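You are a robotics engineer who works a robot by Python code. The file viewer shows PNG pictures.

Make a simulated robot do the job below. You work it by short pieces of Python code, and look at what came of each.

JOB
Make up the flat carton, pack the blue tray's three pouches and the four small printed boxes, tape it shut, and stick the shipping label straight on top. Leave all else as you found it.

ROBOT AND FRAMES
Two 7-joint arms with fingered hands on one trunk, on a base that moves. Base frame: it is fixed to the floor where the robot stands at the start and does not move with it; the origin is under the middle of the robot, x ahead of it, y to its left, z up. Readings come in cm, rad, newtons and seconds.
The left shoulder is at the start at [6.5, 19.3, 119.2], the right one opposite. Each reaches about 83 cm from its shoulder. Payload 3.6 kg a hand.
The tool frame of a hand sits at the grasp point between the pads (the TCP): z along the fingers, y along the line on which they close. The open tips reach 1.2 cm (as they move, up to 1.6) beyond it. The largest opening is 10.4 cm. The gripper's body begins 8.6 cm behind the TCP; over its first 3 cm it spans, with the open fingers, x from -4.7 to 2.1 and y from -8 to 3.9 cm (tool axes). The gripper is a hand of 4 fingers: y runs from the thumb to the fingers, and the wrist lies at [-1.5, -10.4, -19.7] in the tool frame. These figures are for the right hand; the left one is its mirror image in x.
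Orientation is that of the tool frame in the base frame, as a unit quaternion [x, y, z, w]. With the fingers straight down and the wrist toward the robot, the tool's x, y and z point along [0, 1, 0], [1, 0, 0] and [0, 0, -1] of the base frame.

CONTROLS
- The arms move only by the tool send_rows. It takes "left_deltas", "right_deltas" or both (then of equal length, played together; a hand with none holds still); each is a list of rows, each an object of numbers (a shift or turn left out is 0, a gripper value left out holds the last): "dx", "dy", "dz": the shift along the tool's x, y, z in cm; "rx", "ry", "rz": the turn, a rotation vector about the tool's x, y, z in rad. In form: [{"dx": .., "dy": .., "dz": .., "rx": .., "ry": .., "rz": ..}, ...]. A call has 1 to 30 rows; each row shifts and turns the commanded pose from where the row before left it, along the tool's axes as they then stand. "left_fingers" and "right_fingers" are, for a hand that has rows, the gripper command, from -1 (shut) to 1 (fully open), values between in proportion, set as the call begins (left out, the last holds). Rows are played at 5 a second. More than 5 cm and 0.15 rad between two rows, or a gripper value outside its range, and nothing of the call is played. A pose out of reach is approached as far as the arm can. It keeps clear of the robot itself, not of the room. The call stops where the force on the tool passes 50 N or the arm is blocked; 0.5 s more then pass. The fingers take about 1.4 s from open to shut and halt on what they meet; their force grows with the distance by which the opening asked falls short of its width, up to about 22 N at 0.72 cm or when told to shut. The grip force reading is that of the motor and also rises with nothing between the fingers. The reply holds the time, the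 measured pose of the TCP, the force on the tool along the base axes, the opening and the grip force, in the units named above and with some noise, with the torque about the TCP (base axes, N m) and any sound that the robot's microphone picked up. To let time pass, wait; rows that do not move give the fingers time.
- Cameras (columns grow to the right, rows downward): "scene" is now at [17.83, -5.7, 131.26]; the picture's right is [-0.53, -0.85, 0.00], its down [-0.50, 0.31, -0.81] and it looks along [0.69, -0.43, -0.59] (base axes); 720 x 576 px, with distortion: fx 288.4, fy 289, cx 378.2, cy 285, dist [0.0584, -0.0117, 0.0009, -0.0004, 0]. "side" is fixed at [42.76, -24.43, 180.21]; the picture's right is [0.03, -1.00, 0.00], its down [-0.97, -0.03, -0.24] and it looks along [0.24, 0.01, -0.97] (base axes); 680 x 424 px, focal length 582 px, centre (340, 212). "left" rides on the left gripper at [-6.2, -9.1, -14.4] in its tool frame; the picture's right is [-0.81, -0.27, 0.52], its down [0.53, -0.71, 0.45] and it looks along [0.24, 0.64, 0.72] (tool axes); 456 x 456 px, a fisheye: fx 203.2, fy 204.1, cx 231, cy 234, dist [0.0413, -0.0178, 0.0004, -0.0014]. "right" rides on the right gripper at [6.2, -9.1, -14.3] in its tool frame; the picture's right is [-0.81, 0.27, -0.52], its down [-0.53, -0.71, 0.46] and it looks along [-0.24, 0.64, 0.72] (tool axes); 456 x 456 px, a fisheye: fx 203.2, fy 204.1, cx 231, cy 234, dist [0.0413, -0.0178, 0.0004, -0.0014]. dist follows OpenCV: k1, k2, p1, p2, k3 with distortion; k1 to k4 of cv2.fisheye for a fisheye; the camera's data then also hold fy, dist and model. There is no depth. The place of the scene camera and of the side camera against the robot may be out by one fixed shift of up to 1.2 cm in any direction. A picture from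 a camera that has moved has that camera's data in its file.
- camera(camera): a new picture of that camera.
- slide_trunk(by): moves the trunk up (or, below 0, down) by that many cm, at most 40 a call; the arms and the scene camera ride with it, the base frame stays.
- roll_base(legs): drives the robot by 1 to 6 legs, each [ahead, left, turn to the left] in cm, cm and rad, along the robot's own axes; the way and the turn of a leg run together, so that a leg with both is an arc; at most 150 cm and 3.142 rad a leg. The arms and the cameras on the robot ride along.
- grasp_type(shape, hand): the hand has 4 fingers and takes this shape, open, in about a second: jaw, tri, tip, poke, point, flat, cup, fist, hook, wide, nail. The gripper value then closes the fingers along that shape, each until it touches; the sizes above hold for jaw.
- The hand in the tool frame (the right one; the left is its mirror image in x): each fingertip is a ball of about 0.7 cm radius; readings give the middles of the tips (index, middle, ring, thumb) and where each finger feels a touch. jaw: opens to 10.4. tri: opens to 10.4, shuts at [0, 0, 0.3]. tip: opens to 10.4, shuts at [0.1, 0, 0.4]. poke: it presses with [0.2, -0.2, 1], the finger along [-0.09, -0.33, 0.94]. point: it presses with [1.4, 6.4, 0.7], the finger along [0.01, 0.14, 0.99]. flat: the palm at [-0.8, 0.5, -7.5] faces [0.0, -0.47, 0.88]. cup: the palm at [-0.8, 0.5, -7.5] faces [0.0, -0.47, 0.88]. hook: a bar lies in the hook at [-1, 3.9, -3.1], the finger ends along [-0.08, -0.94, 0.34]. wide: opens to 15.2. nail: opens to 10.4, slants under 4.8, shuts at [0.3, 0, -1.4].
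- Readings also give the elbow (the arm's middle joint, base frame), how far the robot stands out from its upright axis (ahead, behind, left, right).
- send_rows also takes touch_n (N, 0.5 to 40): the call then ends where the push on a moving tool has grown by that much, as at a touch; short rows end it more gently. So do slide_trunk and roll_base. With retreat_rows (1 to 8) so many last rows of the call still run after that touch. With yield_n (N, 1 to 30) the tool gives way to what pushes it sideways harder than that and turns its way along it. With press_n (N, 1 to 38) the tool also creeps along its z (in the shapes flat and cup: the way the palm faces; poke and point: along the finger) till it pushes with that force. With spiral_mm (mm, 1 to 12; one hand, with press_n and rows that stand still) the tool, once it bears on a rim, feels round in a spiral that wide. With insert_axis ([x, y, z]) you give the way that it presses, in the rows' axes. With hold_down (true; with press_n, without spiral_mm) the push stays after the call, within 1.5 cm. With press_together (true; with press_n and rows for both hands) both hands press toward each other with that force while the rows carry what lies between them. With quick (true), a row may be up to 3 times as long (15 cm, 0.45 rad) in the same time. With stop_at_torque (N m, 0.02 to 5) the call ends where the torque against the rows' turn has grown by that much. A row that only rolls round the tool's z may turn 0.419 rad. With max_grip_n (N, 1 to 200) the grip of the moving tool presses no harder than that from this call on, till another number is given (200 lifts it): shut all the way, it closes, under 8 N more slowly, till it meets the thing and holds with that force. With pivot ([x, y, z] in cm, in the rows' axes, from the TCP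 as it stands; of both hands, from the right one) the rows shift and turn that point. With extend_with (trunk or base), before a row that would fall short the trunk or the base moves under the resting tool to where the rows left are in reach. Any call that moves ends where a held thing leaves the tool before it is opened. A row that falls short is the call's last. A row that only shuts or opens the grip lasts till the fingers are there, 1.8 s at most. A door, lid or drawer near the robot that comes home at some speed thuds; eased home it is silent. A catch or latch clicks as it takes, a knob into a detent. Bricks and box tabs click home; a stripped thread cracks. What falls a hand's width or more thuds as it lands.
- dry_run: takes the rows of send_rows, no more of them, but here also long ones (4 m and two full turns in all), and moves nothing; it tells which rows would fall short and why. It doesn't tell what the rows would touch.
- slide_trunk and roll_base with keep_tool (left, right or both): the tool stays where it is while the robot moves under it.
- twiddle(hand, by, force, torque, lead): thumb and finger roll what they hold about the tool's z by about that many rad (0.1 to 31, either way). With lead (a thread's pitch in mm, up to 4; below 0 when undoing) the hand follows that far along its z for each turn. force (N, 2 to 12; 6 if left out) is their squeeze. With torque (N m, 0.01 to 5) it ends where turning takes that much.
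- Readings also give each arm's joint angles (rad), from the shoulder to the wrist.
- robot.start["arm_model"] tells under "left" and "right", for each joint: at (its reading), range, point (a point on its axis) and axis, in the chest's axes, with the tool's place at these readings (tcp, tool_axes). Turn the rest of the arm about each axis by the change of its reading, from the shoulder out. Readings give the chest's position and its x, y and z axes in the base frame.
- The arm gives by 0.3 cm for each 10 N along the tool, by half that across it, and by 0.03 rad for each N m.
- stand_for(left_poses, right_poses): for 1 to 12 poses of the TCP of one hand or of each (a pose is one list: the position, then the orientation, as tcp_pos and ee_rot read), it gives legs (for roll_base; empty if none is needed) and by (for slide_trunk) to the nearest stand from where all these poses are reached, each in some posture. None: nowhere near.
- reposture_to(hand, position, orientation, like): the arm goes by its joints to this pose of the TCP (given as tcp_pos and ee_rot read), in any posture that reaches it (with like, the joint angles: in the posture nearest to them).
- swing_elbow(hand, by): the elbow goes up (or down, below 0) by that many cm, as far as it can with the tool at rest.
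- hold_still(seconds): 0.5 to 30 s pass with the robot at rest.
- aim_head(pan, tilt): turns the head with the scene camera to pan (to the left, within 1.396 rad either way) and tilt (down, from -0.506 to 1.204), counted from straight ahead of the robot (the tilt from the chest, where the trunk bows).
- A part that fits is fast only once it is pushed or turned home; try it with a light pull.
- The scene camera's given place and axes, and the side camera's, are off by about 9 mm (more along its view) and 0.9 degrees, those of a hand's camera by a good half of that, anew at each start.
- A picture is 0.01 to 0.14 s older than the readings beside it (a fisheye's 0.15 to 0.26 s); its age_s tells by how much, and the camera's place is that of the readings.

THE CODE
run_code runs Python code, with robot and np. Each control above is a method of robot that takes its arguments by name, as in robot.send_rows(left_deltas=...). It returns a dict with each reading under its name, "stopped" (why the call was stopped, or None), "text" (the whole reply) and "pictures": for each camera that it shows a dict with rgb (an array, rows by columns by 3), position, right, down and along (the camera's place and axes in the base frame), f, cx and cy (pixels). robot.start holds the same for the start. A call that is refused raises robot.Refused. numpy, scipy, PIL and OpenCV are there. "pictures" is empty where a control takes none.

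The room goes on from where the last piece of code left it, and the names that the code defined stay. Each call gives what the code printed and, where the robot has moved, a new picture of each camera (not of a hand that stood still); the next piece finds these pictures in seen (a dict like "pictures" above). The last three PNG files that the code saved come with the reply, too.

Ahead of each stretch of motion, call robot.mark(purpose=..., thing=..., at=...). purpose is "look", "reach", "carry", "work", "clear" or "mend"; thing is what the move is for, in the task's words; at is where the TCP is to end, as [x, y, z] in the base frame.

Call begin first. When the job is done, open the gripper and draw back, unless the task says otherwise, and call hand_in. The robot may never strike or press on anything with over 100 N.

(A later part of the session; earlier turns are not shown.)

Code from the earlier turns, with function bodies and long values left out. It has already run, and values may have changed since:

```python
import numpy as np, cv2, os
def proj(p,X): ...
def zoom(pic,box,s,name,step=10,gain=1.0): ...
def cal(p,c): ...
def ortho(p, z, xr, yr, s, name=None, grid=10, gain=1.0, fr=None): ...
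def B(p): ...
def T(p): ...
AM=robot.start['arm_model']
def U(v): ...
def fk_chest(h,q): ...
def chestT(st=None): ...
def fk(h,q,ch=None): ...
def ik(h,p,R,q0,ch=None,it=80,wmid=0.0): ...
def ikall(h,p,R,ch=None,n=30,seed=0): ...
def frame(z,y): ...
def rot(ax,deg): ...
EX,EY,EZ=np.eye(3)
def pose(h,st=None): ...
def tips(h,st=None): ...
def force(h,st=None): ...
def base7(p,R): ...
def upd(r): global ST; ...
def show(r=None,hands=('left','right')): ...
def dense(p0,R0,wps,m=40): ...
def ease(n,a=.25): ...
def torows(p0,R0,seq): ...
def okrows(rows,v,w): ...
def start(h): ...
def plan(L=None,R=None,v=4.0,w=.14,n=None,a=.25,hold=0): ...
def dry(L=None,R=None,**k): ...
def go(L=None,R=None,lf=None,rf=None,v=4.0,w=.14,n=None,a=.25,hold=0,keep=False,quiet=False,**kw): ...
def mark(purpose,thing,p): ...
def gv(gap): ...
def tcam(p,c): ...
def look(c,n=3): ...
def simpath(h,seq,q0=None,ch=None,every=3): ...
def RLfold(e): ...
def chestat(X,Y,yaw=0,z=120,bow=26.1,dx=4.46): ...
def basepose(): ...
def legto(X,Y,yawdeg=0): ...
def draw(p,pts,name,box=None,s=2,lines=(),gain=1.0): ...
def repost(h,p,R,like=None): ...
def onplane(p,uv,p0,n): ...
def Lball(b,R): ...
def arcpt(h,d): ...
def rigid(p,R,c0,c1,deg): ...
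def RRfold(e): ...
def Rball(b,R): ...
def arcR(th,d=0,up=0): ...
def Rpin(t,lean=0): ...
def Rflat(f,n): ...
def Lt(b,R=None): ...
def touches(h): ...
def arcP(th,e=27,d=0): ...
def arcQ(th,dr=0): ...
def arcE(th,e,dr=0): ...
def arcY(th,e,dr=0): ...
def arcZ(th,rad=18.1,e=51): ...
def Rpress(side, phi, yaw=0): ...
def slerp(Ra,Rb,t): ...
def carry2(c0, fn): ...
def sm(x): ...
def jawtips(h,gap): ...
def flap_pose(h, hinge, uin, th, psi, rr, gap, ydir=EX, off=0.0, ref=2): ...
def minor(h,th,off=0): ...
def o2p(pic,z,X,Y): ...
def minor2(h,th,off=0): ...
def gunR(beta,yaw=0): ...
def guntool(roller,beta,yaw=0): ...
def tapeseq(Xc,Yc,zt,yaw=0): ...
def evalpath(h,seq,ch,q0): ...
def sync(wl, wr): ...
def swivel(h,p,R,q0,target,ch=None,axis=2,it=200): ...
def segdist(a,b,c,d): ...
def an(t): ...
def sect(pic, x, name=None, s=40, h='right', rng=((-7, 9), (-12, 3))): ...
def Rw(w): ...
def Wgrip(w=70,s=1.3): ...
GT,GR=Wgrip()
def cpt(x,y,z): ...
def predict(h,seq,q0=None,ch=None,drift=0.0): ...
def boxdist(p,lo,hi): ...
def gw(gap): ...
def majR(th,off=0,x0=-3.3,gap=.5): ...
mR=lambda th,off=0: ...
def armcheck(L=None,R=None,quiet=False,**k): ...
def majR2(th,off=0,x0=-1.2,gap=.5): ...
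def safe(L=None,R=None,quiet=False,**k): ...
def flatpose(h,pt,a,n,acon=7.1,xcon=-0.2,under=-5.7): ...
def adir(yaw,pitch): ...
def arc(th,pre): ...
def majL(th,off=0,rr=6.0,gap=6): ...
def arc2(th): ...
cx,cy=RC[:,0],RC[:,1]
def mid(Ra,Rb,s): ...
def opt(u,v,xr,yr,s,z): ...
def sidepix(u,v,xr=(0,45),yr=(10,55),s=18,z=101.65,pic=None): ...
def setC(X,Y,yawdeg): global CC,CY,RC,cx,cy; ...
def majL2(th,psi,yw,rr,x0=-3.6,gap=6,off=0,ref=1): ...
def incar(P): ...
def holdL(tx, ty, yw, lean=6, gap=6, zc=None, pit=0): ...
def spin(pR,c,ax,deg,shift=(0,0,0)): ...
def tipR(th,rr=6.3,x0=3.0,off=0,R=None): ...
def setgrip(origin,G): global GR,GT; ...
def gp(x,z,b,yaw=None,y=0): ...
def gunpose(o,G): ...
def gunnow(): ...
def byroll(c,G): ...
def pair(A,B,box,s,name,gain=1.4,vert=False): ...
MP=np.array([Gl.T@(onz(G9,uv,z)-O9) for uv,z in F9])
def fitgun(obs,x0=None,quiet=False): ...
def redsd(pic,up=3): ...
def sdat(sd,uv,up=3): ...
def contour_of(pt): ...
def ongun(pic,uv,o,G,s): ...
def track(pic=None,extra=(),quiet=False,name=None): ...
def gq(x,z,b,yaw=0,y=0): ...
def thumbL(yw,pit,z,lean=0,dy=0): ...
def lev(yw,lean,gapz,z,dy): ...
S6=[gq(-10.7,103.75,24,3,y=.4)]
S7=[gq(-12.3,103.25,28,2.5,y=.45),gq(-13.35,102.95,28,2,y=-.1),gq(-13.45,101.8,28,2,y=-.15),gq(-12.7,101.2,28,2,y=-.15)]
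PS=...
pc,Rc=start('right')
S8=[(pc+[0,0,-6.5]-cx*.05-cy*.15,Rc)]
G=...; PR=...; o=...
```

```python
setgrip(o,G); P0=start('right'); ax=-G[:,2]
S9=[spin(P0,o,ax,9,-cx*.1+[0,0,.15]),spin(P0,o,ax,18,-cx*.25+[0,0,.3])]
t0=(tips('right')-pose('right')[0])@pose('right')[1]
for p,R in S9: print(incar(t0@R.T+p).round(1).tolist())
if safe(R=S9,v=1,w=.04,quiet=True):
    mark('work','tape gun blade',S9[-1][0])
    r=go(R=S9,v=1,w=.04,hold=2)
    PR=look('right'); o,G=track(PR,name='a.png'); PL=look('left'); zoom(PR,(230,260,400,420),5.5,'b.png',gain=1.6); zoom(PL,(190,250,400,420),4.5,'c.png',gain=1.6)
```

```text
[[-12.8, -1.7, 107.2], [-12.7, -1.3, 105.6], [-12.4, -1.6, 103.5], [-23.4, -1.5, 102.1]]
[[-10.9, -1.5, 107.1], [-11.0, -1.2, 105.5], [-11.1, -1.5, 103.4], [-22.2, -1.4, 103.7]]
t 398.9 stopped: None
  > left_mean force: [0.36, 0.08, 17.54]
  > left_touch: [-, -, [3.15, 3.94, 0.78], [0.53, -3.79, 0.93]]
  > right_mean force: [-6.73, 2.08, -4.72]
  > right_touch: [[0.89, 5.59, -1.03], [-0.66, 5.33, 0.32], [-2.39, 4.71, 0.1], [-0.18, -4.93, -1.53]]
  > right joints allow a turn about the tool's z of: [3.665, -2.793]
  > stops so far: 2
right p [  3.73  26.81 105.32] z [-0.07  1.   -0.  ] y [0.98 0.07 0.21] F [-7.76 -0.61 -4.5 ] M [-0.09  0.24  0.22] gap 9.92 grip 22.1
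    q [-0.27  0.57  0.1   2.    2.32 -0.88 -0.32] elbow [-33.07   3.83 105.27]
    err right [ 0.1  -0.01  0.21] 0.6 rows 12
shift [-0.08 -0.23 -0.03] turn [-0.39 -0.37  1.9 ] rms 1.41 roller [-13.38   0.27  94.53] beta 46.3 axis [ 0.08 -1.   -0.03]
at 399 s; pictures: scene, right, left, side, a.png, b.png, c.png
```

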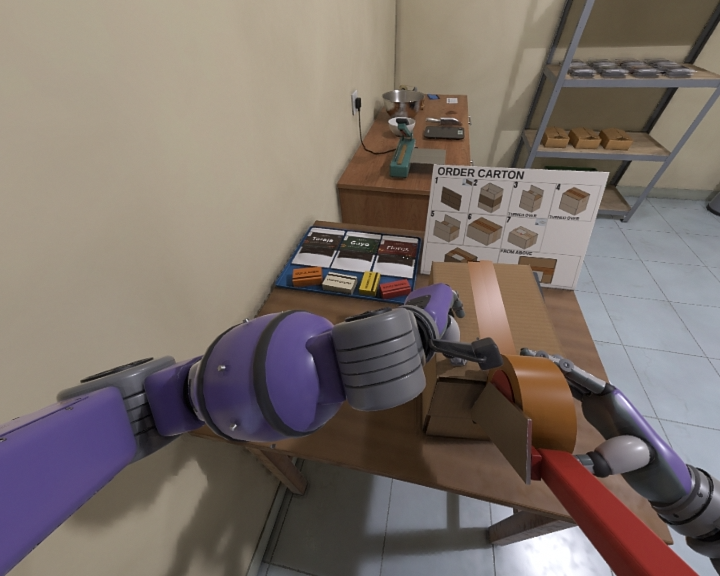

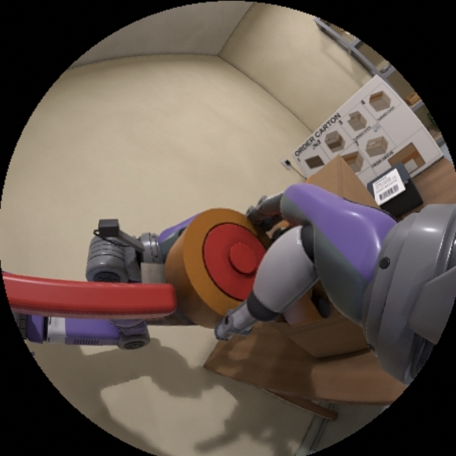

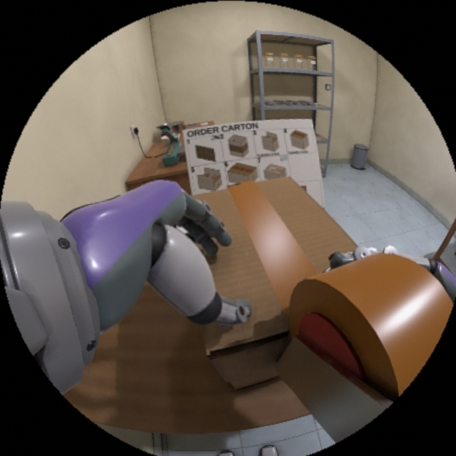

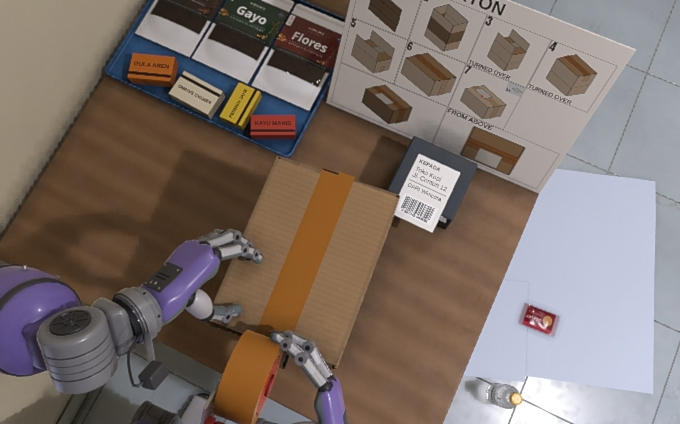

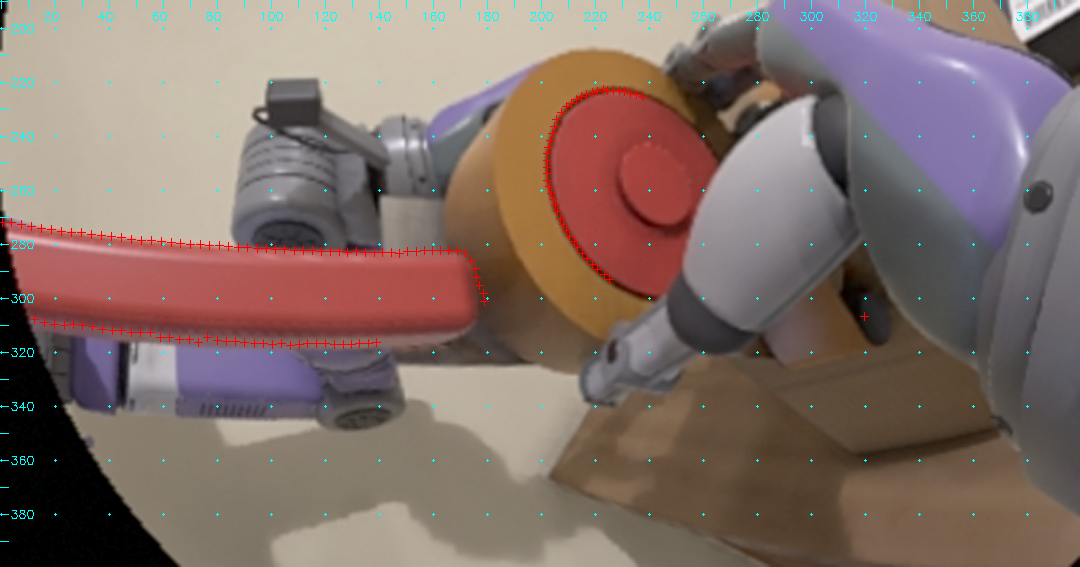

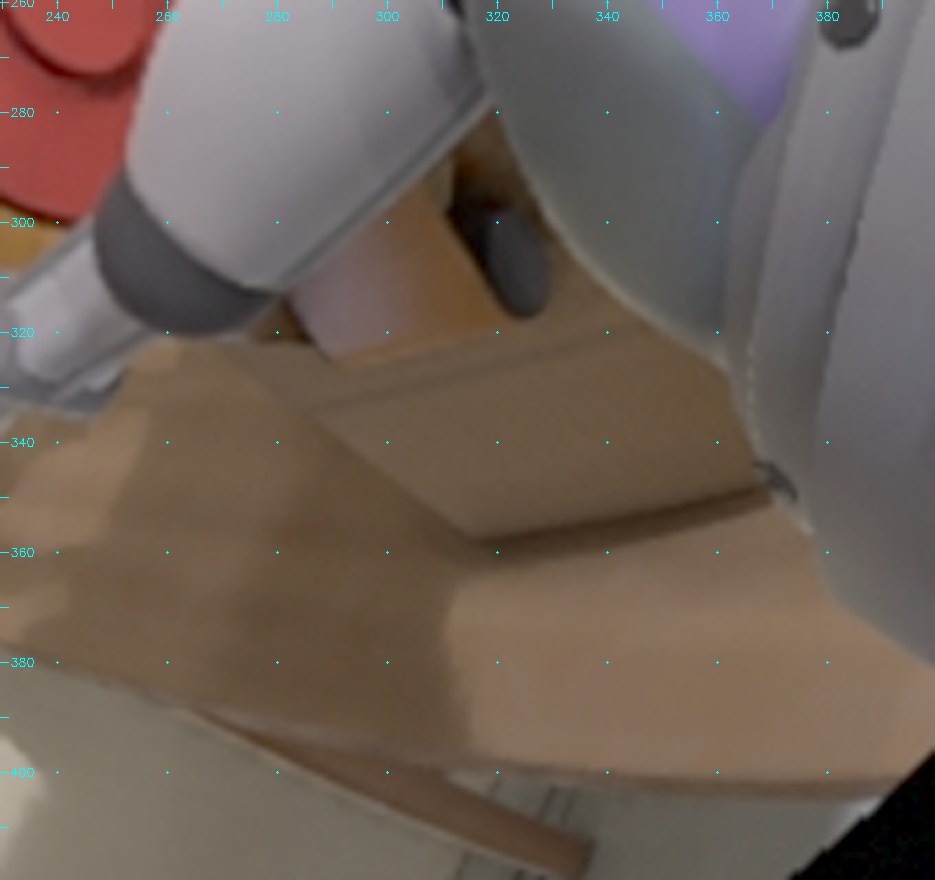

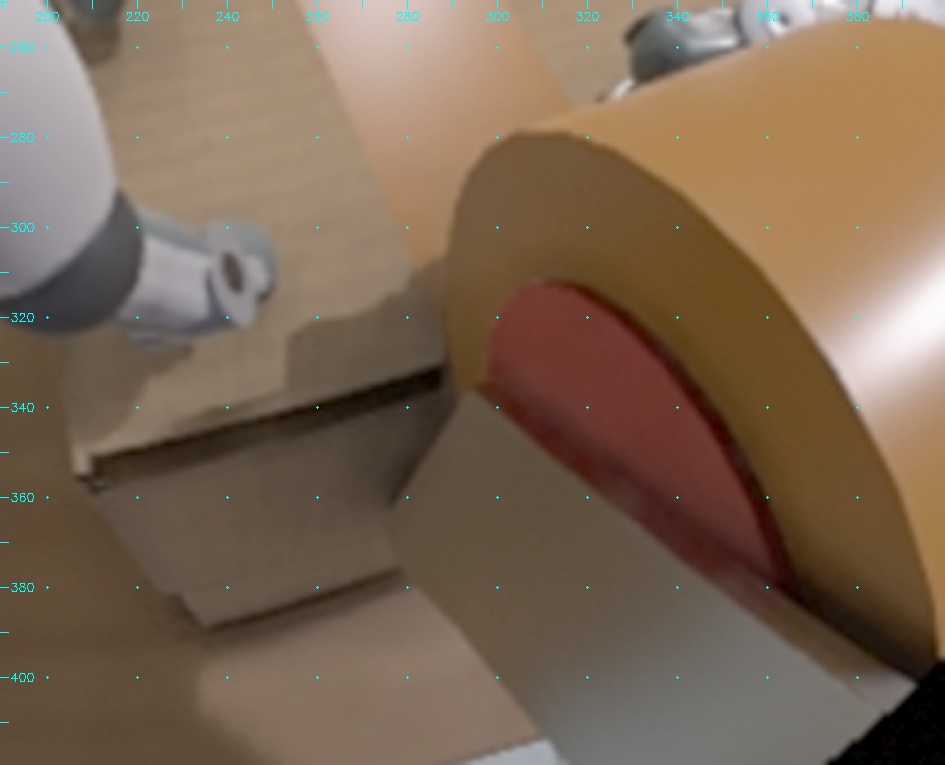

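```python
PC=look('scene'); PS=look('side'); setgrip(o,G)
for uv in [(294.5,336.5),(277,361),(276.5,370),(308,411)]: 
    m_=ongun(PL,uv,o,G,-2.95); print(uv,m_,incar(o+G@m_))
ring=[o+G@np.array([-10.45+5.33*np.cos(a),5.6+5.33*np.sin(a),-2.4]) for a in np.radians(range(0,360,15))]
edge=[(cpt(-12.4,-9,101.5),cpt(-12.7,9,101.5))]
draw(PL,ring+[o+G@[-1.25,2.8,-2.5],o+G@[0,0,-2.6]],'a.png',(190,250,400,420),4.5,lines=edge,gain=1.6)
draw(PC,ring+[o+G@[-1.25,2.8,-2.5],o+G@[0,0,-2.6]],'b.png',(420,330,620,500),5,lines=edge,gain=1.6)
print(incar(o+G@[-10.45,5.6,0]))
```

```text
(294.5, 336.5) [-8.36  7.55 -2.95] [-13.93   2.87 105.87]
(277, 361) [-3.1   3.02 -2.95] [-13.57   3.1   98.94]
(276.5, 370) [-2.19  1.47 -2.95] [-14.07   3.1   97.21]
(308, 411) [-8.52  1.22 -2.95] [-18.61   2.63 101.6 ]
[-16.55  -0.29 105.94]
at 399 s; pictures: a.png, b.png
```

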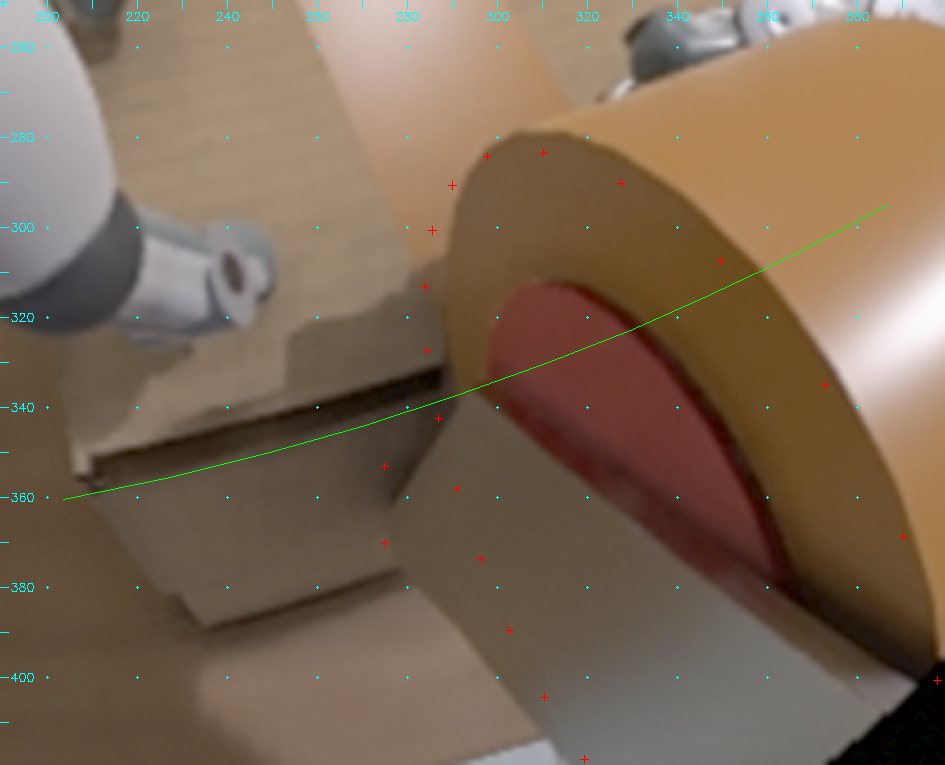

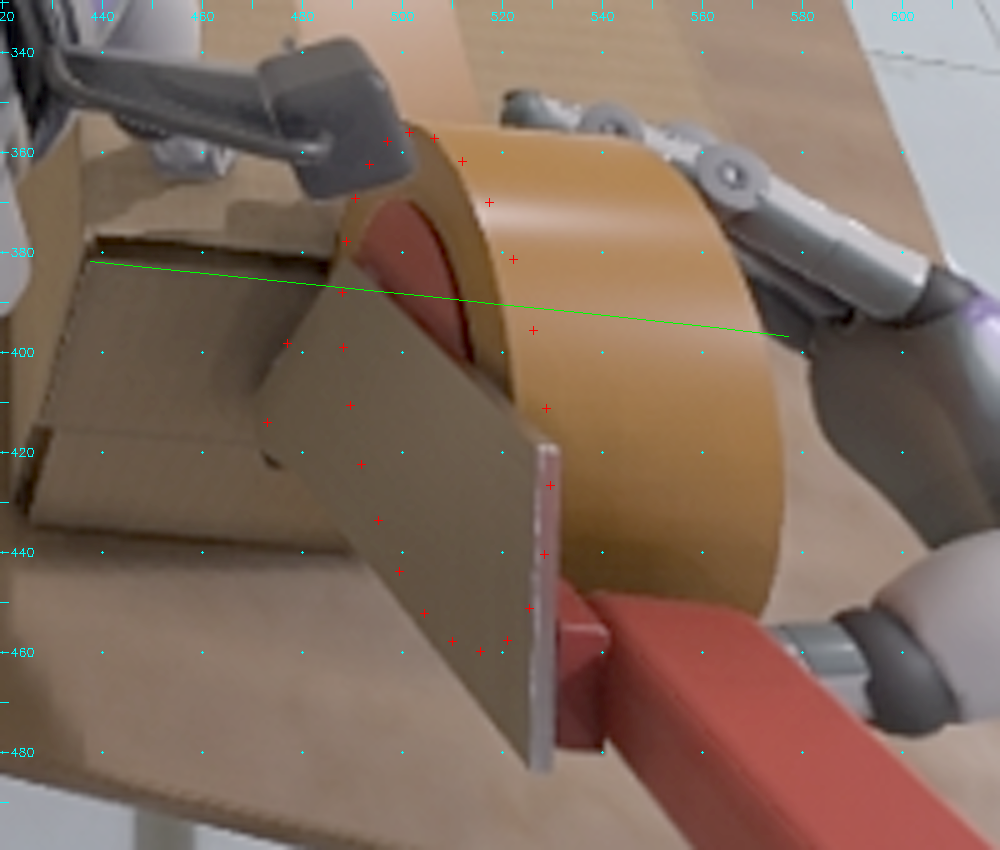

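```python
P0=start('right'); ax=-G[:,2]; bl=o+G@[-1.25,2.8,0]
S10=[spin(P0,bl,ax,1,[0,0,.8]),spin(P0,bl,ax,7,cx*.1+[0,0,1.3])]
if safe(R=S10,v=.4,w=.03,quiet=True):
    r=go(R=S10,v=.4,w=.03,hold=2)
    PR=look('right'); o,G=track(PR); PL=look('left'); zoom(PR,(230,260,400,420),5.5,'b.png',gain=1.6); zoom(PL,(190,250,400,420),4.5,'c.png',gain=1.6)
```

```text
t 402.0 stopped: None
  > left_mean force: [3.14, -0.06, 18.83]
  > left_touch: [-, -, [3.1, 3.68, 0.81], [0.55, -3.94, 1.13]]
  > right_mean force: [-5.71, 0.96, -1.9]
  > right_touch: [[0.78, 5.77, -0.93], [-0.81, 5.37, 0.44], [-2.26, 4.72, 0.05], [0.02, -4.82, -1.46]]
  > right joints allow a turn about the tool's z of: [3.491, -2.967]
  > heard: snap
  > stops so far: 2
right p [  4.91  26.95 107.12] z [-0.08  1.   -0.01] y [0.99 0.08 0.09] F [-5.45 -1.31 -2.1 ] M [-0.05  0.23  0.15] gap 9.86 grip 21.4
    q [-0.26  0.69  0.08  2.07  2.29 -0.76 -0.12] elbow [-32.27   0.93 106.91]
    err right [ 0.08 -0.    0.  ] 0.2 rows 13
shift [-0.08  0.04  0.07] turn [-0.47 -0.13 -1.24] rms 1.07 roller [-13.75   0.06  96.05] beta 54.3 axis [ 0.08 -1.   -0.02]
at 402 s; pictures: scene, right, left, side, b.png, c.png
```

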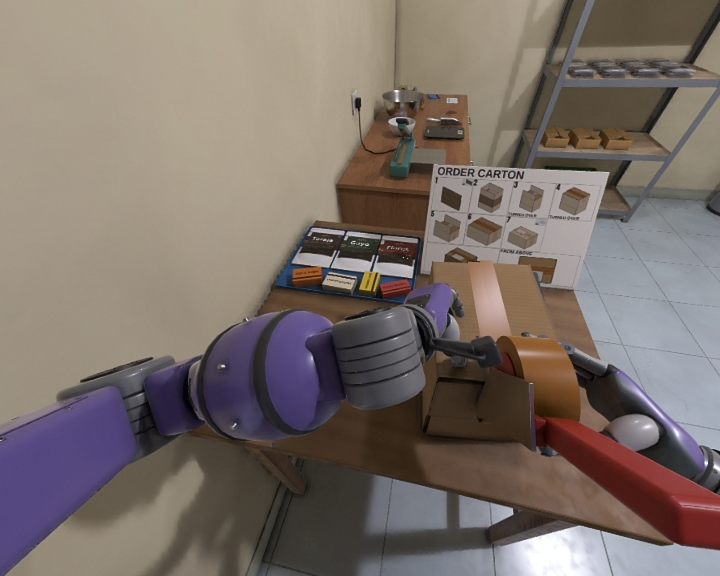

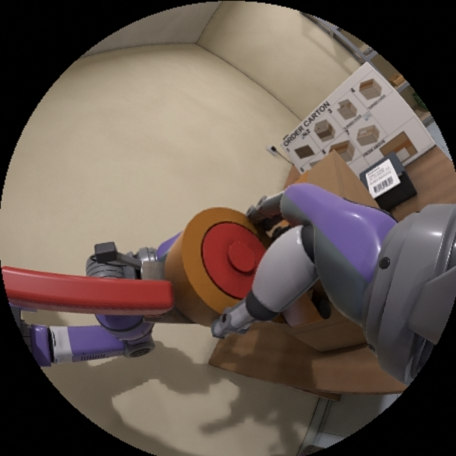

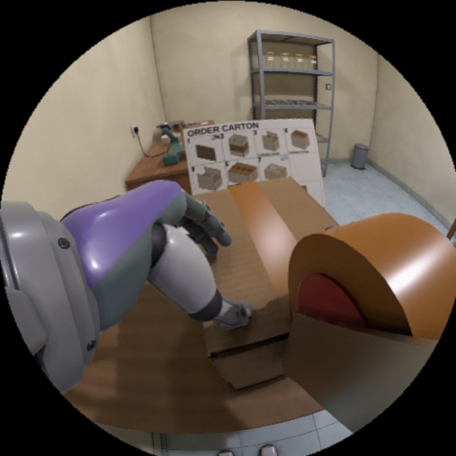

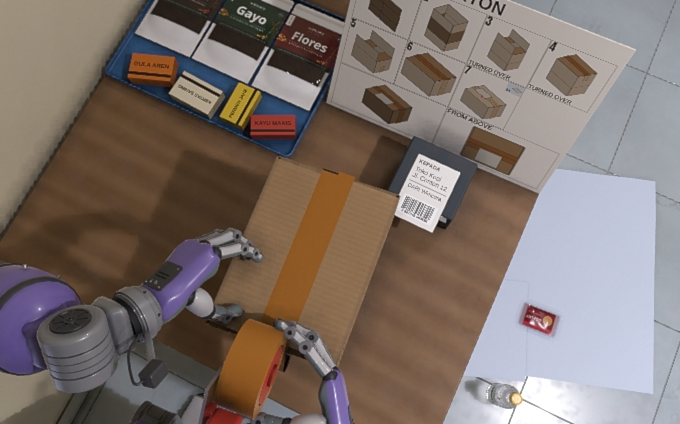

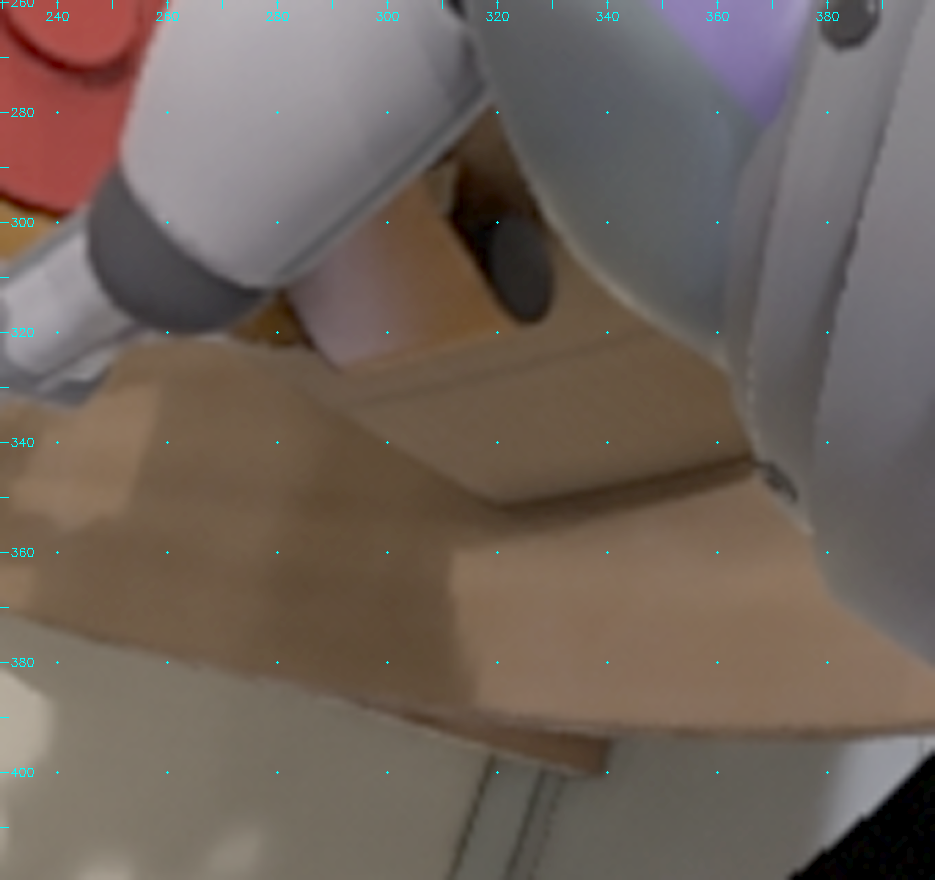

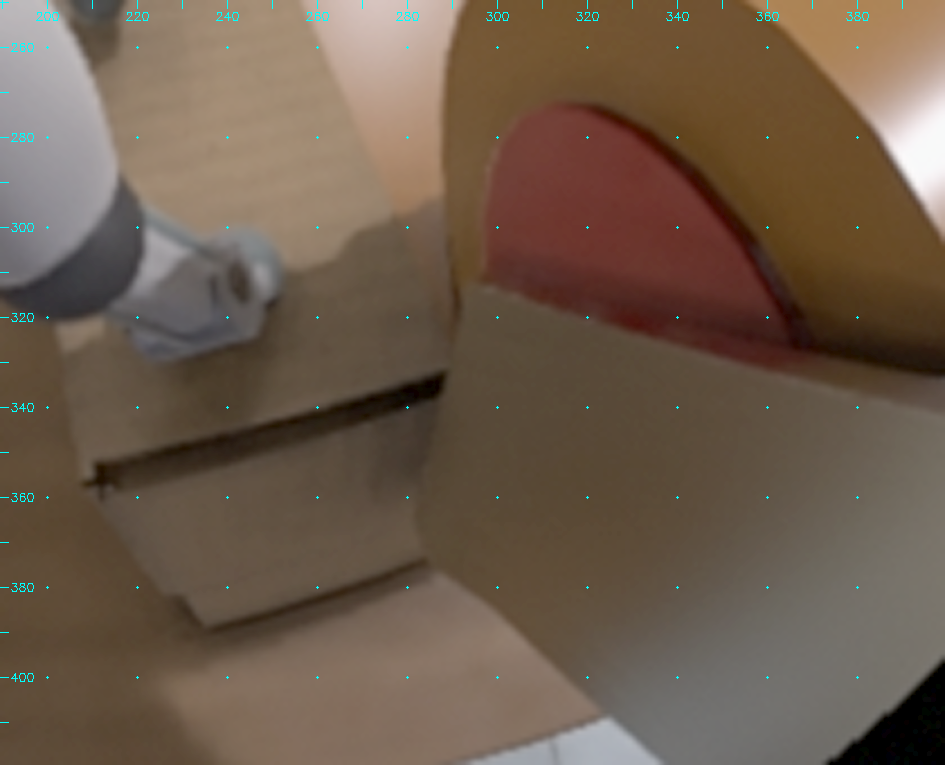

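```python
setgrip(o,G); P0=start('right')
R1=[(P0[0]-cx*2.2+[0,0,.5],P0[1]),(P0[0]-cx*3.2-cy*5+[0,0,1],P0[1]),spin(P0,o,-G[:,2],-6,-cx*3.0-cy*15+[0,0,1])]
if safe(R=R1,v=2):
    mark('carry','tape gun',R1[-1][0])
    r=go(R=R1,v=2)
    PR=look('right'); o,G=track(PR,name='a.png'); PL=look('left'); PC=look('scene'); zoom(PC,(410,330,600,460),5.5,'b.png',gain=1.5); zoom(PL,(190,250,400,420),4.5,'c.png',gain=1.6)
```

```text
right clear {} end elbow [[-34.0, -1.0, 109.0], [-32.0, 6.0, 103.0]] q [-0.16  0.46  0.64  1.74  2.25 -1.47 -0.05]
t 405.3 stopped: None
  > left_touch: [-, -, [3.06, 4.07, 0.76], [0.47, -3.74, 1.04]]
  > right_touch: [[0.76, 5.75, -1.03], [-0.8, 5.53, 0.42], [-2.35, 4.82, 0.14], [-0.09, -4.73, -1.39]]
  > right joints allow a turn about the tool's z of: [2.967, -1.396]
  > stops so far: 2
right p [  2.03  11.57 107.99] z [-0.07  1.   -0.  ] y [0.98 0.07 0.2 ] F [ 0.6  -0.82 -3.9 ] M [-0.06 -0.07 -0.03] gap 9.84 grip 21.6
    q [-0.33  0.68  0.48  1.75  2.52 -1.26 -0.27] elbow [-33.39   0.19 108.16]
    err right [ 0.07 -0.02  0.12] 0.4 rows 14
shift [ 0.21  0.05 -0.15] turn [-0.65 -0.8   1.52] rms 1.52 roller [-16.15 -15.02  97.14] beta 46.5 axis [ 0.08 -1.    0.  ]
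at 405 s; pictures: scene, right, left, side, a.png, b.png, c.png
```

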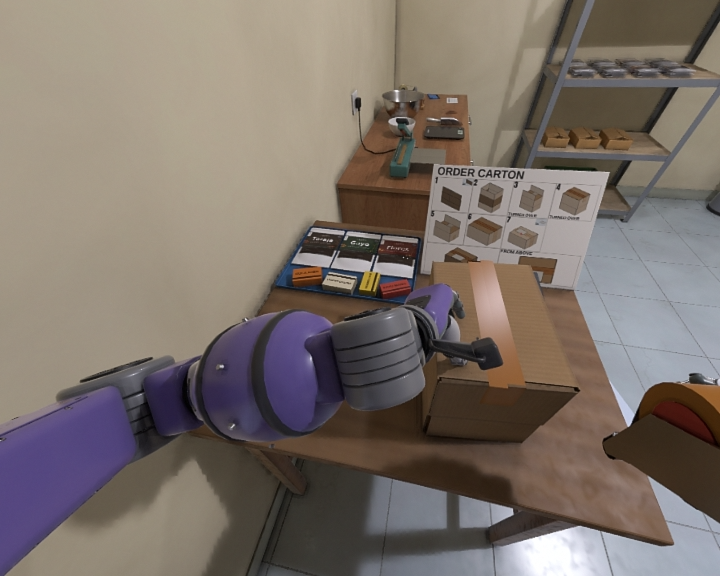

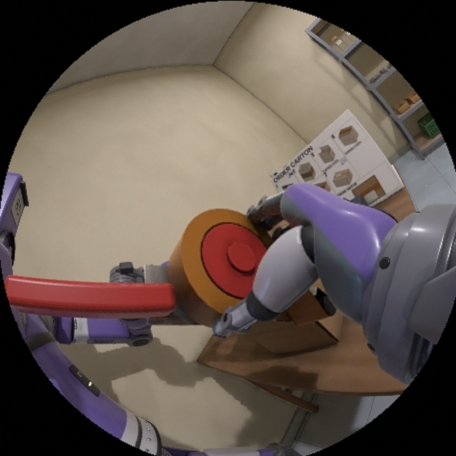

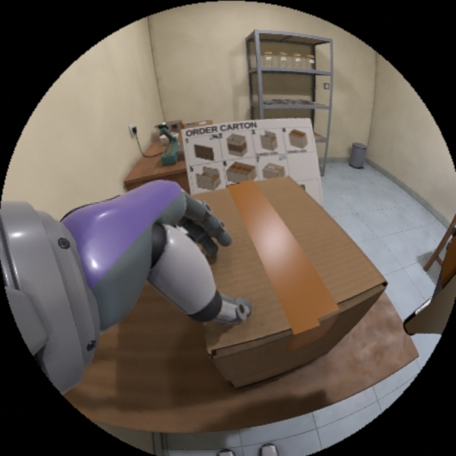

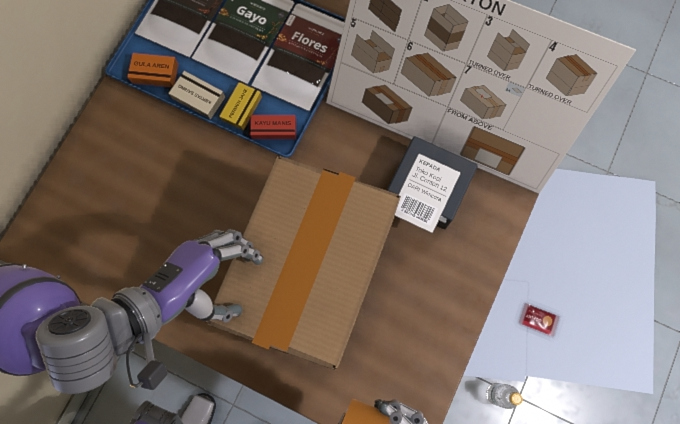

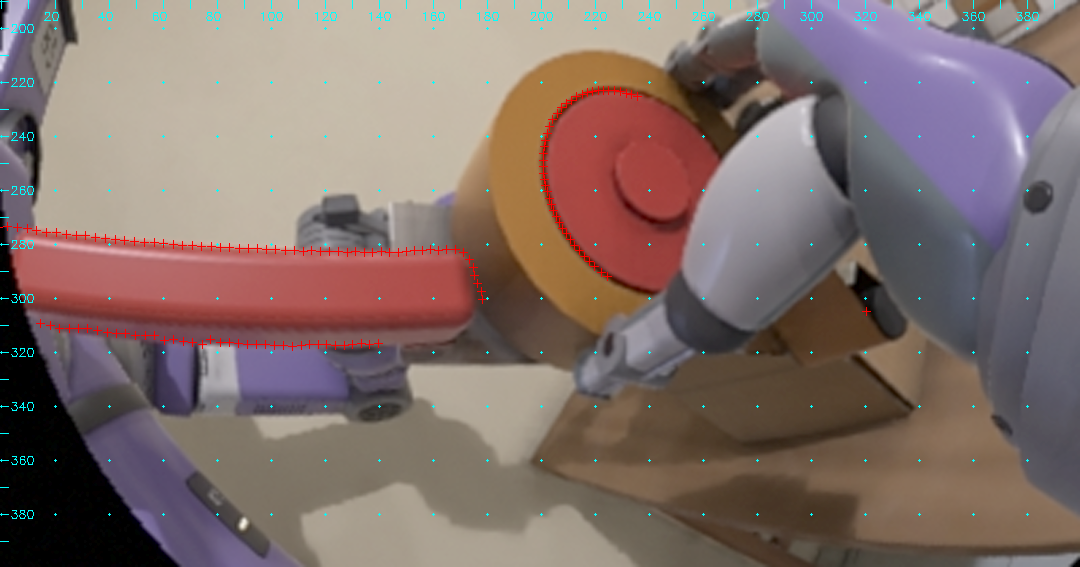

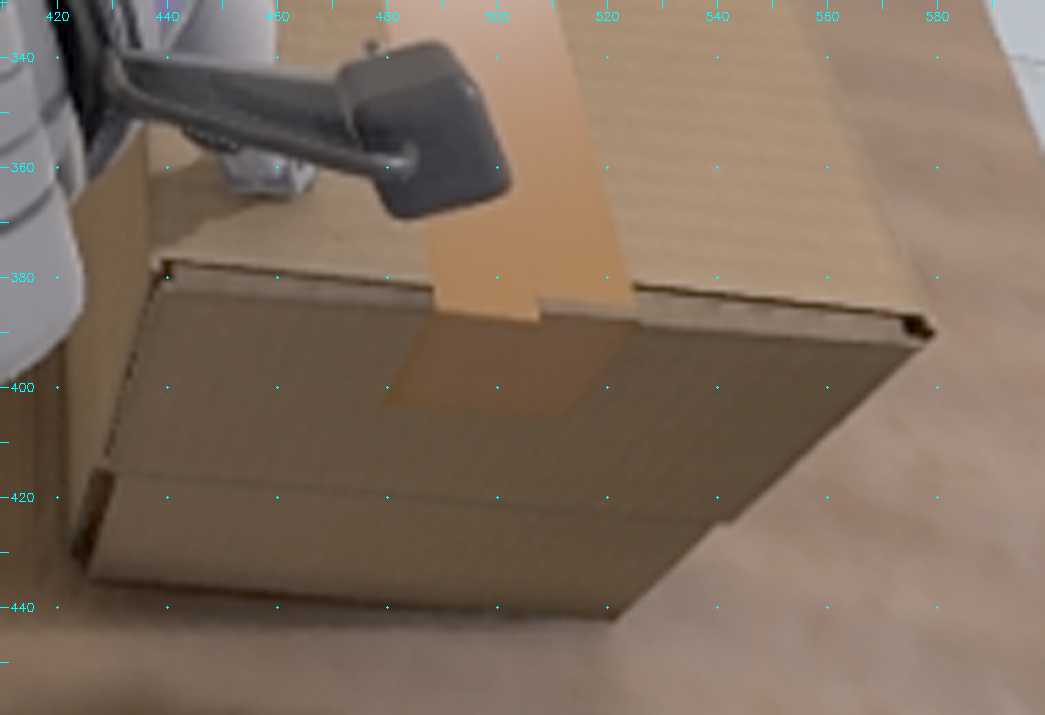

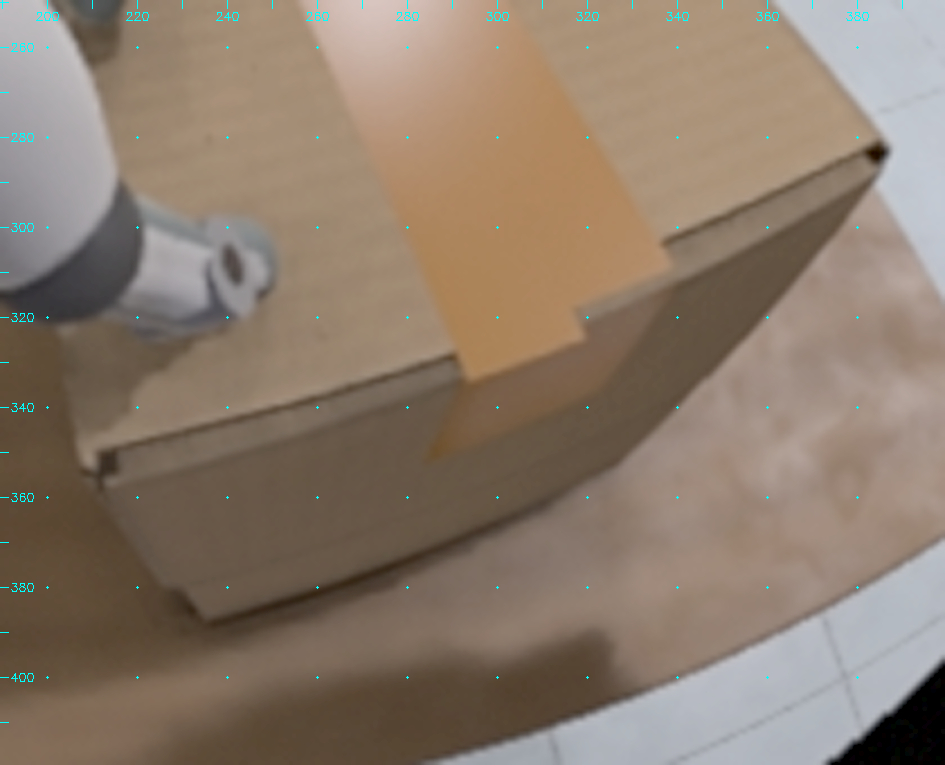

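```python
zoom(PR,(130,250,350,340),5,'a.png',gain=1.5); zoom(PC,(590,360,720,540),5,'b.png',gain=1.6)
print(onplane(PC,(497,405),cpt(-12.5,0,0),cx) if True else '')
```

```text
[ 7.76 28.44 96.29]
at 405 s; pictures: a.png, b.png
```

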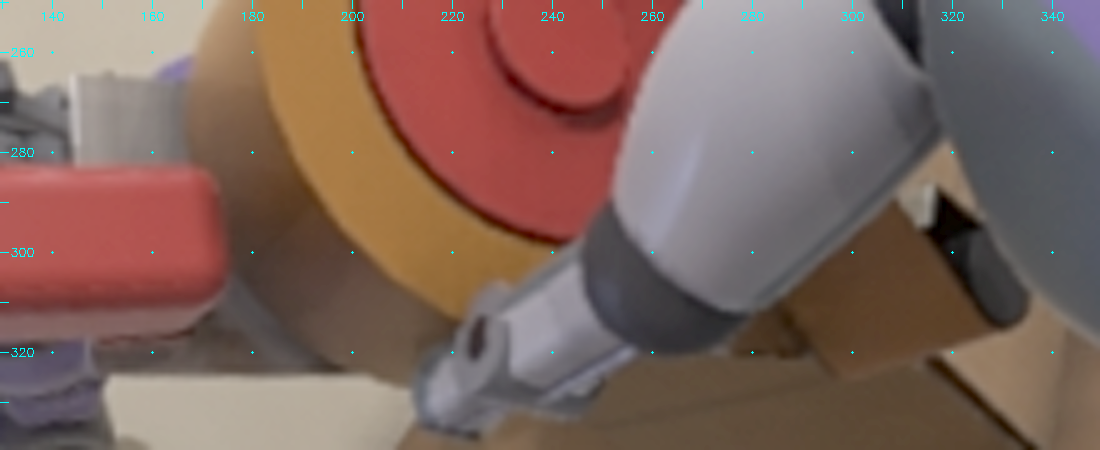

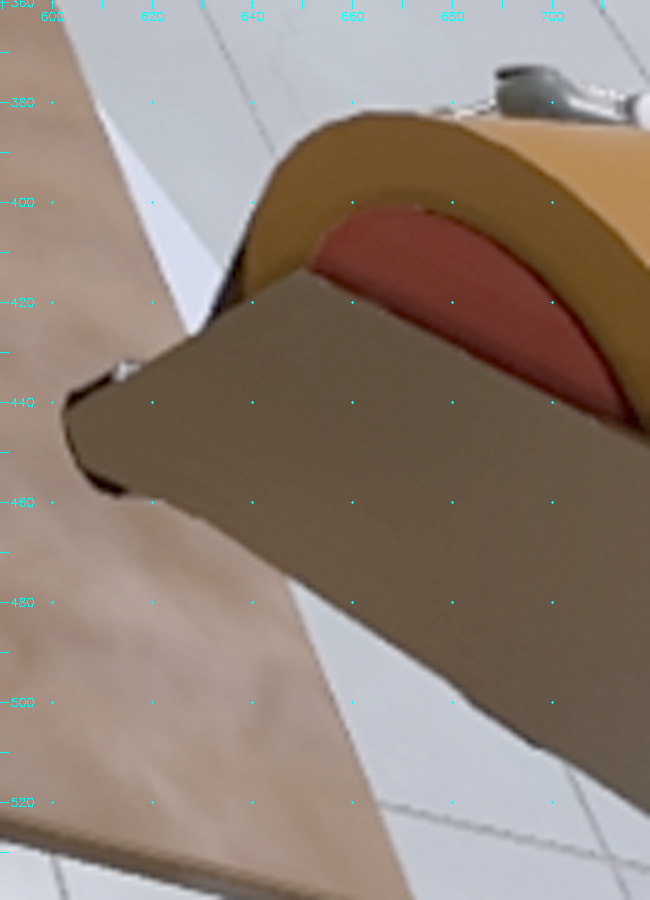

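```python
setgrip(o,G)
o,G=track(PR,extra=[(PR,MP[0],(144.5,264.5),2),(PR,MP[6],(329,304.5),2),(PR,MP[7],(297.5,325.5),2),(PC,[0,0,-2.6],(611,449),.5)],name='a.png'); setgrip(o,G); print(GT,GR)
```

```text
shift [ 0.24 -0.09  0.18] turn [-1.26 -4.42 -1.42] rms 1.22 roller [-16.27 -16.14  96.86] beta 47.6 axis [ 0.04 -1.    0.07]
[-10.41   5.     1.22] [[-0.86  0.51 -0.02]
 [ 0.51  0.86  0.08]
 [ 0.06  0.06 -1.  ]]
at 405 s; pictures: a.png
```

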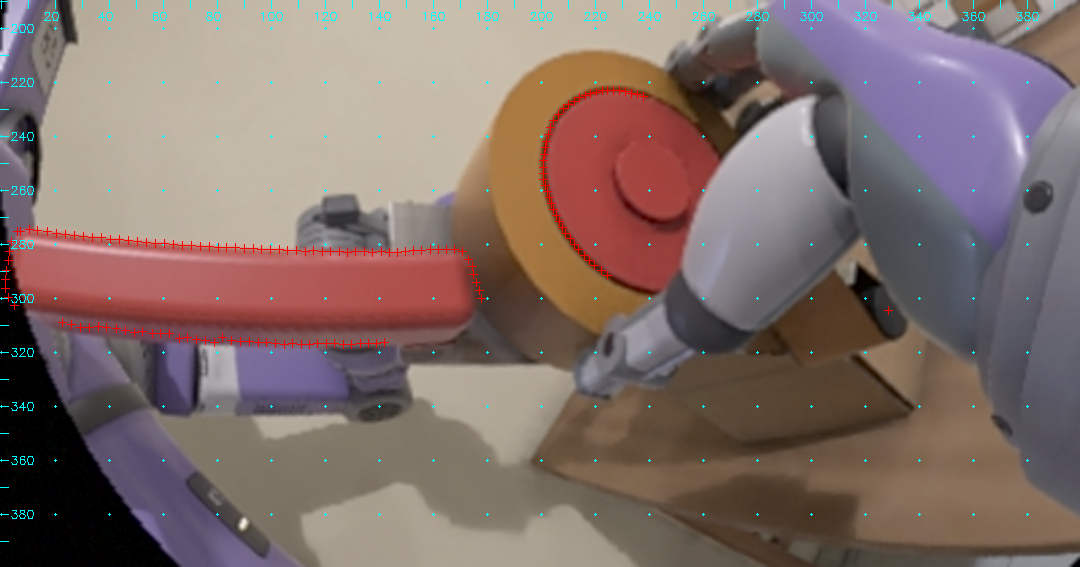

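```python
def handballs(h,gap):
    t=jawtips('right',gap); g=gap/2
    B_=[(*q,.75) for q in t]+[(x,g*.8+2.9,-3.3,1.0) for x in (.6,-1.1,-2.9)]+[(x,2.9,-8.3,1.2) for x in (.6,-1.2,-3.3)]+[(-1.2,.5,-10,3.2),(-1.3,-3,-13,3.3),(-1.5,-6.5,-16,3.4),(.3,-g*.7-2.6,-3,1.0),(.5,-5.5,-8,1.8),(-1.5,-10.4,-19.7,5),(6.2,-9.1,-14.3,2.3)]
    B_=np.array(B_,float)
    if h=='left': B_[:,0]*=-1
    return B_
HN=['idx','mid','ring','thumb','k1','k2','k3','m1','m2','m3','palm','palm2','neck','tk','tb','wrist','cam']
OBS={'table':([-.5,0,70],[72,82,80.05]),'wall':([-100,82.9,0],[200,99,200]),'printer':([38.2,12,80],[50,24.6,87.8]),'label':([35,14.5,87],[39,22.4,88.3]),'card':([51,0,80],[66,42,107]),'tray':([38,43,80],[69,82,84.5])}
def gunobs(X,Y): OBS.update({'roll':([X-5,Y-5,80],[X+5,Y+5,85.8]),'hub':([X-1.4,Y-1.4,80],[X+1.4,Y+1.4,86.7]),'roller':([X+5,Y-7,80],[X+11.7,Y-1,85.7]),'handle':([X-19,Y-3.5,80],[X-5,Y-1,85.2])})
def clear(h,seq,gap,ch=None,q0=None,drift=.1,skip=(),lim=3,balls=None):
    hb=handballs(h,gap) if balls is None else balls; best={}; pr_=predict(h,seq,q0=q0,ch=ch,drift=drift); rg=np.array(AM[h]['range'])
    for i,((p,R),(q,sh,el,wr,err)) in enumerate(zip(seq,pr_)):
        u=U(el-wr); bs=[(n_,p+R@b[:3],b[3]) for n_,b in zip(HN,hb)]+[('fore',wr+u*11,7.2),('fore2',wr+u*20,4.5),('elbow',el,6)]
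        for nm,c,rad in bs:
            for b,(lo,hi) in OBS.items():
                if b in skip: continue
                v=boxdist(c,np.array(lo,float),np.array(hi,float))-rad
                if v<best.get(b,(99,))[0]: best[b]=(round(float(v),1),nm,i)
    qs=np.array([x[0] for x in pr_]); mar=np.minimum(qs-rg[:,0],rg[:,1]-qs).min(0)
    print(h,'err %.2f'%max(x[4] for x in pr_),'margins',mar,{b:v for b,v in best.items() if v[0]<(10 if b=='wall' else lim)})
    return pr_
def flipc(s,c0,c1,y0,y1,top=98.5):
    # s 0..1 -> centre of the press axis, rotation of the carton
    sm=lambda x:(lambda t:t*t*(3-2*t))(np.clip(x,0,1))
    phi=180*sm((s-.06)/.86); f=np.radians(phi)
    low=max(12.9*abs(np.sin(f))+(c0[2]-80.05)*np.cos(f),12.9*abs(np.sin(f))-(c1[2]-80.05)*np.cos(f))
    c=c0+(c1-c0)*sm(s*1.15); env=np.interp(phi,[0,15,40,90,120,150,170,180],[c0[2],c0[2]+2.9,99.6,97.5,95.3,93.6,90.1,c1[2]])
    c[2]=max(env,80.05+low*.98)+1.5*sm(s/.12)*sm((1-s)/.14)
    return c,rot(EZ,y0+(y1-y0)*sm(s))@rot(EY,phi)@rot(EZ,-y0),phi
def flipseq(c0,c1,y0,y1,phi0=-22,n=25,tauL=(25,18)):
    R0=Rpress(-1,phi0,y0); Rz=rot(EZ,y0); p0=c0+Rz@[0,-9.27-1.1,0]; Ls=[];Rs=[]
    for s in np.linspace(0,1,n):
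        c,Q,phi=flipc(s,c0.copy(),c1,y0,y1); Rs.append((c+Q@(p0-c0),Q@R0))
        nrm=Q@Rz@EY; RL=rot(EZ,np.degrees(np.arctan2(-nrm[0],nrm[1])))@RL0
        Ls.append((c+nrm*(9.27+.68)-RL@np.array([-.6,1.2,.4]),RL))
    return Ls,Rs
RL0=rot(EZ,-12)@rot(EX,28)@frame(-EY,EX); print(RL0, jawtips('left',1)@RL0.T)
gunobs(15.5,8.5)
for zt,bow,dx in [(120,26,4.46),(115,33,6.5),(110,39,8.3)]:
  for y1 in (0,-10):
    ch=chestat(-26,40.15,0,zt,bow,dx); print('--',zt,y1)
    Ls,Rs=flipseq(np.array([20.35,29.75,94.3]),np.array([19,34,87.6]),4.5,y1)
    a=clear('right',Rs,6,ch,q0=[.3,.6,0,1.9,2.3,-1.1,-.6]); b=clear('left',Ls,1,ch)
    print('   R',a[0][0],a[-1][0],a[-1][2].round(),' L',b[0][0],b[0][2].round(),b[-1][2].round())
```

```text
[[ 0.1   0.98 -0.18]
 [ 0.46 -0.21 -0.86]
 [-0.88  0.   -0.47]] [[ 1.04 -0.86  0.35]
 [ 1.21 -0.09 -1.16]
 [ 1.54  0.97 -2.39]
 [-1.32  0.02 -0.14]]
-- 120 0
right err 0.01 margins [1.58 0.98 1.59 0.63 0.43 0.03 0.57] {'table': (2.9, 'cam', 24), 'roll': (-0.5, 'palm', 24), 'hub': (1.1, 'palm', 24), 'roller': (0.8, 'cam', 24), 'handle': (-0.3, 'fore', 0)}
left err 0.01 margins [1.88 1.31 1.61 0.3  1.15 1.45 1.74] {'wall': (-6.0, 'elbow', 3)}
   R [ 0.54  0.58  0.01  1.38  2.43 -1.18 -0.49] [ 1.29  0.65 -0.98  0.84  2.25 -1.97  2.39] [  1.   4. 103.]  L [ 0.99  0.9  -0.94  2.11  0.97 -0.45  1.23] [ -8.  82. 102.] [-10.  83. 101.]
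-- 120 -10
right err 0.01 margins [1.52 0.98 1.7  0.55 0.43 0.28 0.46] {'table': (2.9, 'cam', 24), 'roll': (-0.4, 'palm', 24), 'hub': (0.0, 'palm2', 24), 'roller': (-2.0, 'cam', 23), 'handle': (-0.3, 'fore', 0)}
left err 0.01 margins [1.82 1.19 1.63 0.35 0.96 1.31 1.77] {'wall': (-6.0, 'elbow', 3)}
   R [ 0.54  0.58  0.01  1.38  2.43 -1.18 -0.49] [ 1.09  0.82 -0.87  1.18  2.34 -1.72  2.51] [ -5.  -0. 102.]  L [ 0.99  0.9  -0.94  2.11  0.97 -0.45  1.23] [ -8.  82. 102.] [-8. 80. 99.]
-- 115 0
right err 0.01 margins [1.57 1.05 1.61 0.49 0.41 0.12 0.4 ] {'table': (1.9, 'fore', 0), 'roll': (-0.5, 'palm', 24), 'hub': (1.1, 'palm', 24), 'roller': (0.8, 'cam', 24), 'handle': (-0.9, 'fore', 0)}
left err 0.01 margins [1.8  1.29 1.81 0.18 1.39 1.25 1.67] {'wall': (-6.0, 'elbow', 4)}
   R [ 0.56  0.66  0.07  1.62  2.45 -1.07 -0.36] [ 1.39  0.81 -0.95  1.17  2.38 -1.89  2.56] [ 0. -0. 99.]  L [ 1.03  0.89 -0.73  2.27  0.97 -0.65  1.29] [-7. 82. 96.] [-10.  85.  97.]
-- 115 -10
right err 0.01 margins [1.51 1.05 1.75 0.42 0.41 0.35 0.33] {'table': (1.9, 'fore', 0), 'roll': (-0.4, 'palm', 24), 'hub': (0.0, 'palm2', 24), 'roller': (-2.0, 'cam', 23), 'handle': (-0.9, 'fore', 0)}
left err 0.01 margins [1.76 1.25 1.84 0.22 1.09 1.27 1.7 ] {'wall': (-6.0, 'elbow', 4)}
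   R [ 0.56  0.66  0.07  1.62  2.45 -1.07 -0.36] [ 1.19  0.96 -0.82  1.43  2.42 -1.65  2.64] [-5. -3. 99.]  L [ 1.03  0.89 -0.73  2.27  0.97 -0.65  1.29] [-7. 82. 96.] [-7. 82. 95.]
-- 110 0
right err 0.38 margins [0.09 0.42 1.25 0.4  0.03 0.34 0.61] {'table': (0.6, 'fore', 0), 'roll': (-0.5, 'palm', 24), 'hub': (1.1, 'palm', 24), 'roller': (0.8, 'cam', 24), 'handle': (-0.9, 'fore', 0)}
left err 0.01 margins [1.66 1.24 2.02 0.1  1.51 1.04 1.59] {'wall': (-6.0, 'elbow', 9)}
   R [ 0.6   0.74  0.15  1.8   2.48 -0.97 -0.24] [-1.06  2.15  1.3   1.38  2.83 -1.66  2.37] [  3.  -4. 105.]  L [ 1.13  0.84 -0.55  2.39  1.01 -0.86  1.35] [-4. 82. 90.] [-9. 85. 92.]
-- 110 -10
right err 0.84 margins [0.04 0.59 1.21 0.33 0.03 0.56 0.55] {'table': (0.6, 'fore', 0), 'roll': (-0.4, 'palm', 24), 'hub': (0.0, 'palm2', 24), 'roller': (-2.0, 'cam', 23), 'handle': (-0.9, 'fore', 1)}
left err 0.01 margins [1.64 1.24 2.02 0.11 1.2  1.06 1.64] {'wall': (-6.0, 'elbow', 9)}
   R [ 0.6   0.74  0.15  1.8   2.48 -0.97 -0.24] [-1.11  1.97  1.35  1.61  2.83 -1.44  2.43] [ -2.  -7. 105.]  L [ 1.13  0.84 -0.55  2.39  1.01 -0.86  1.35] [-4. 82. 90.] [-6. 82. 90.]
at 405 s; pictures: none, as the robot has not moved
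```

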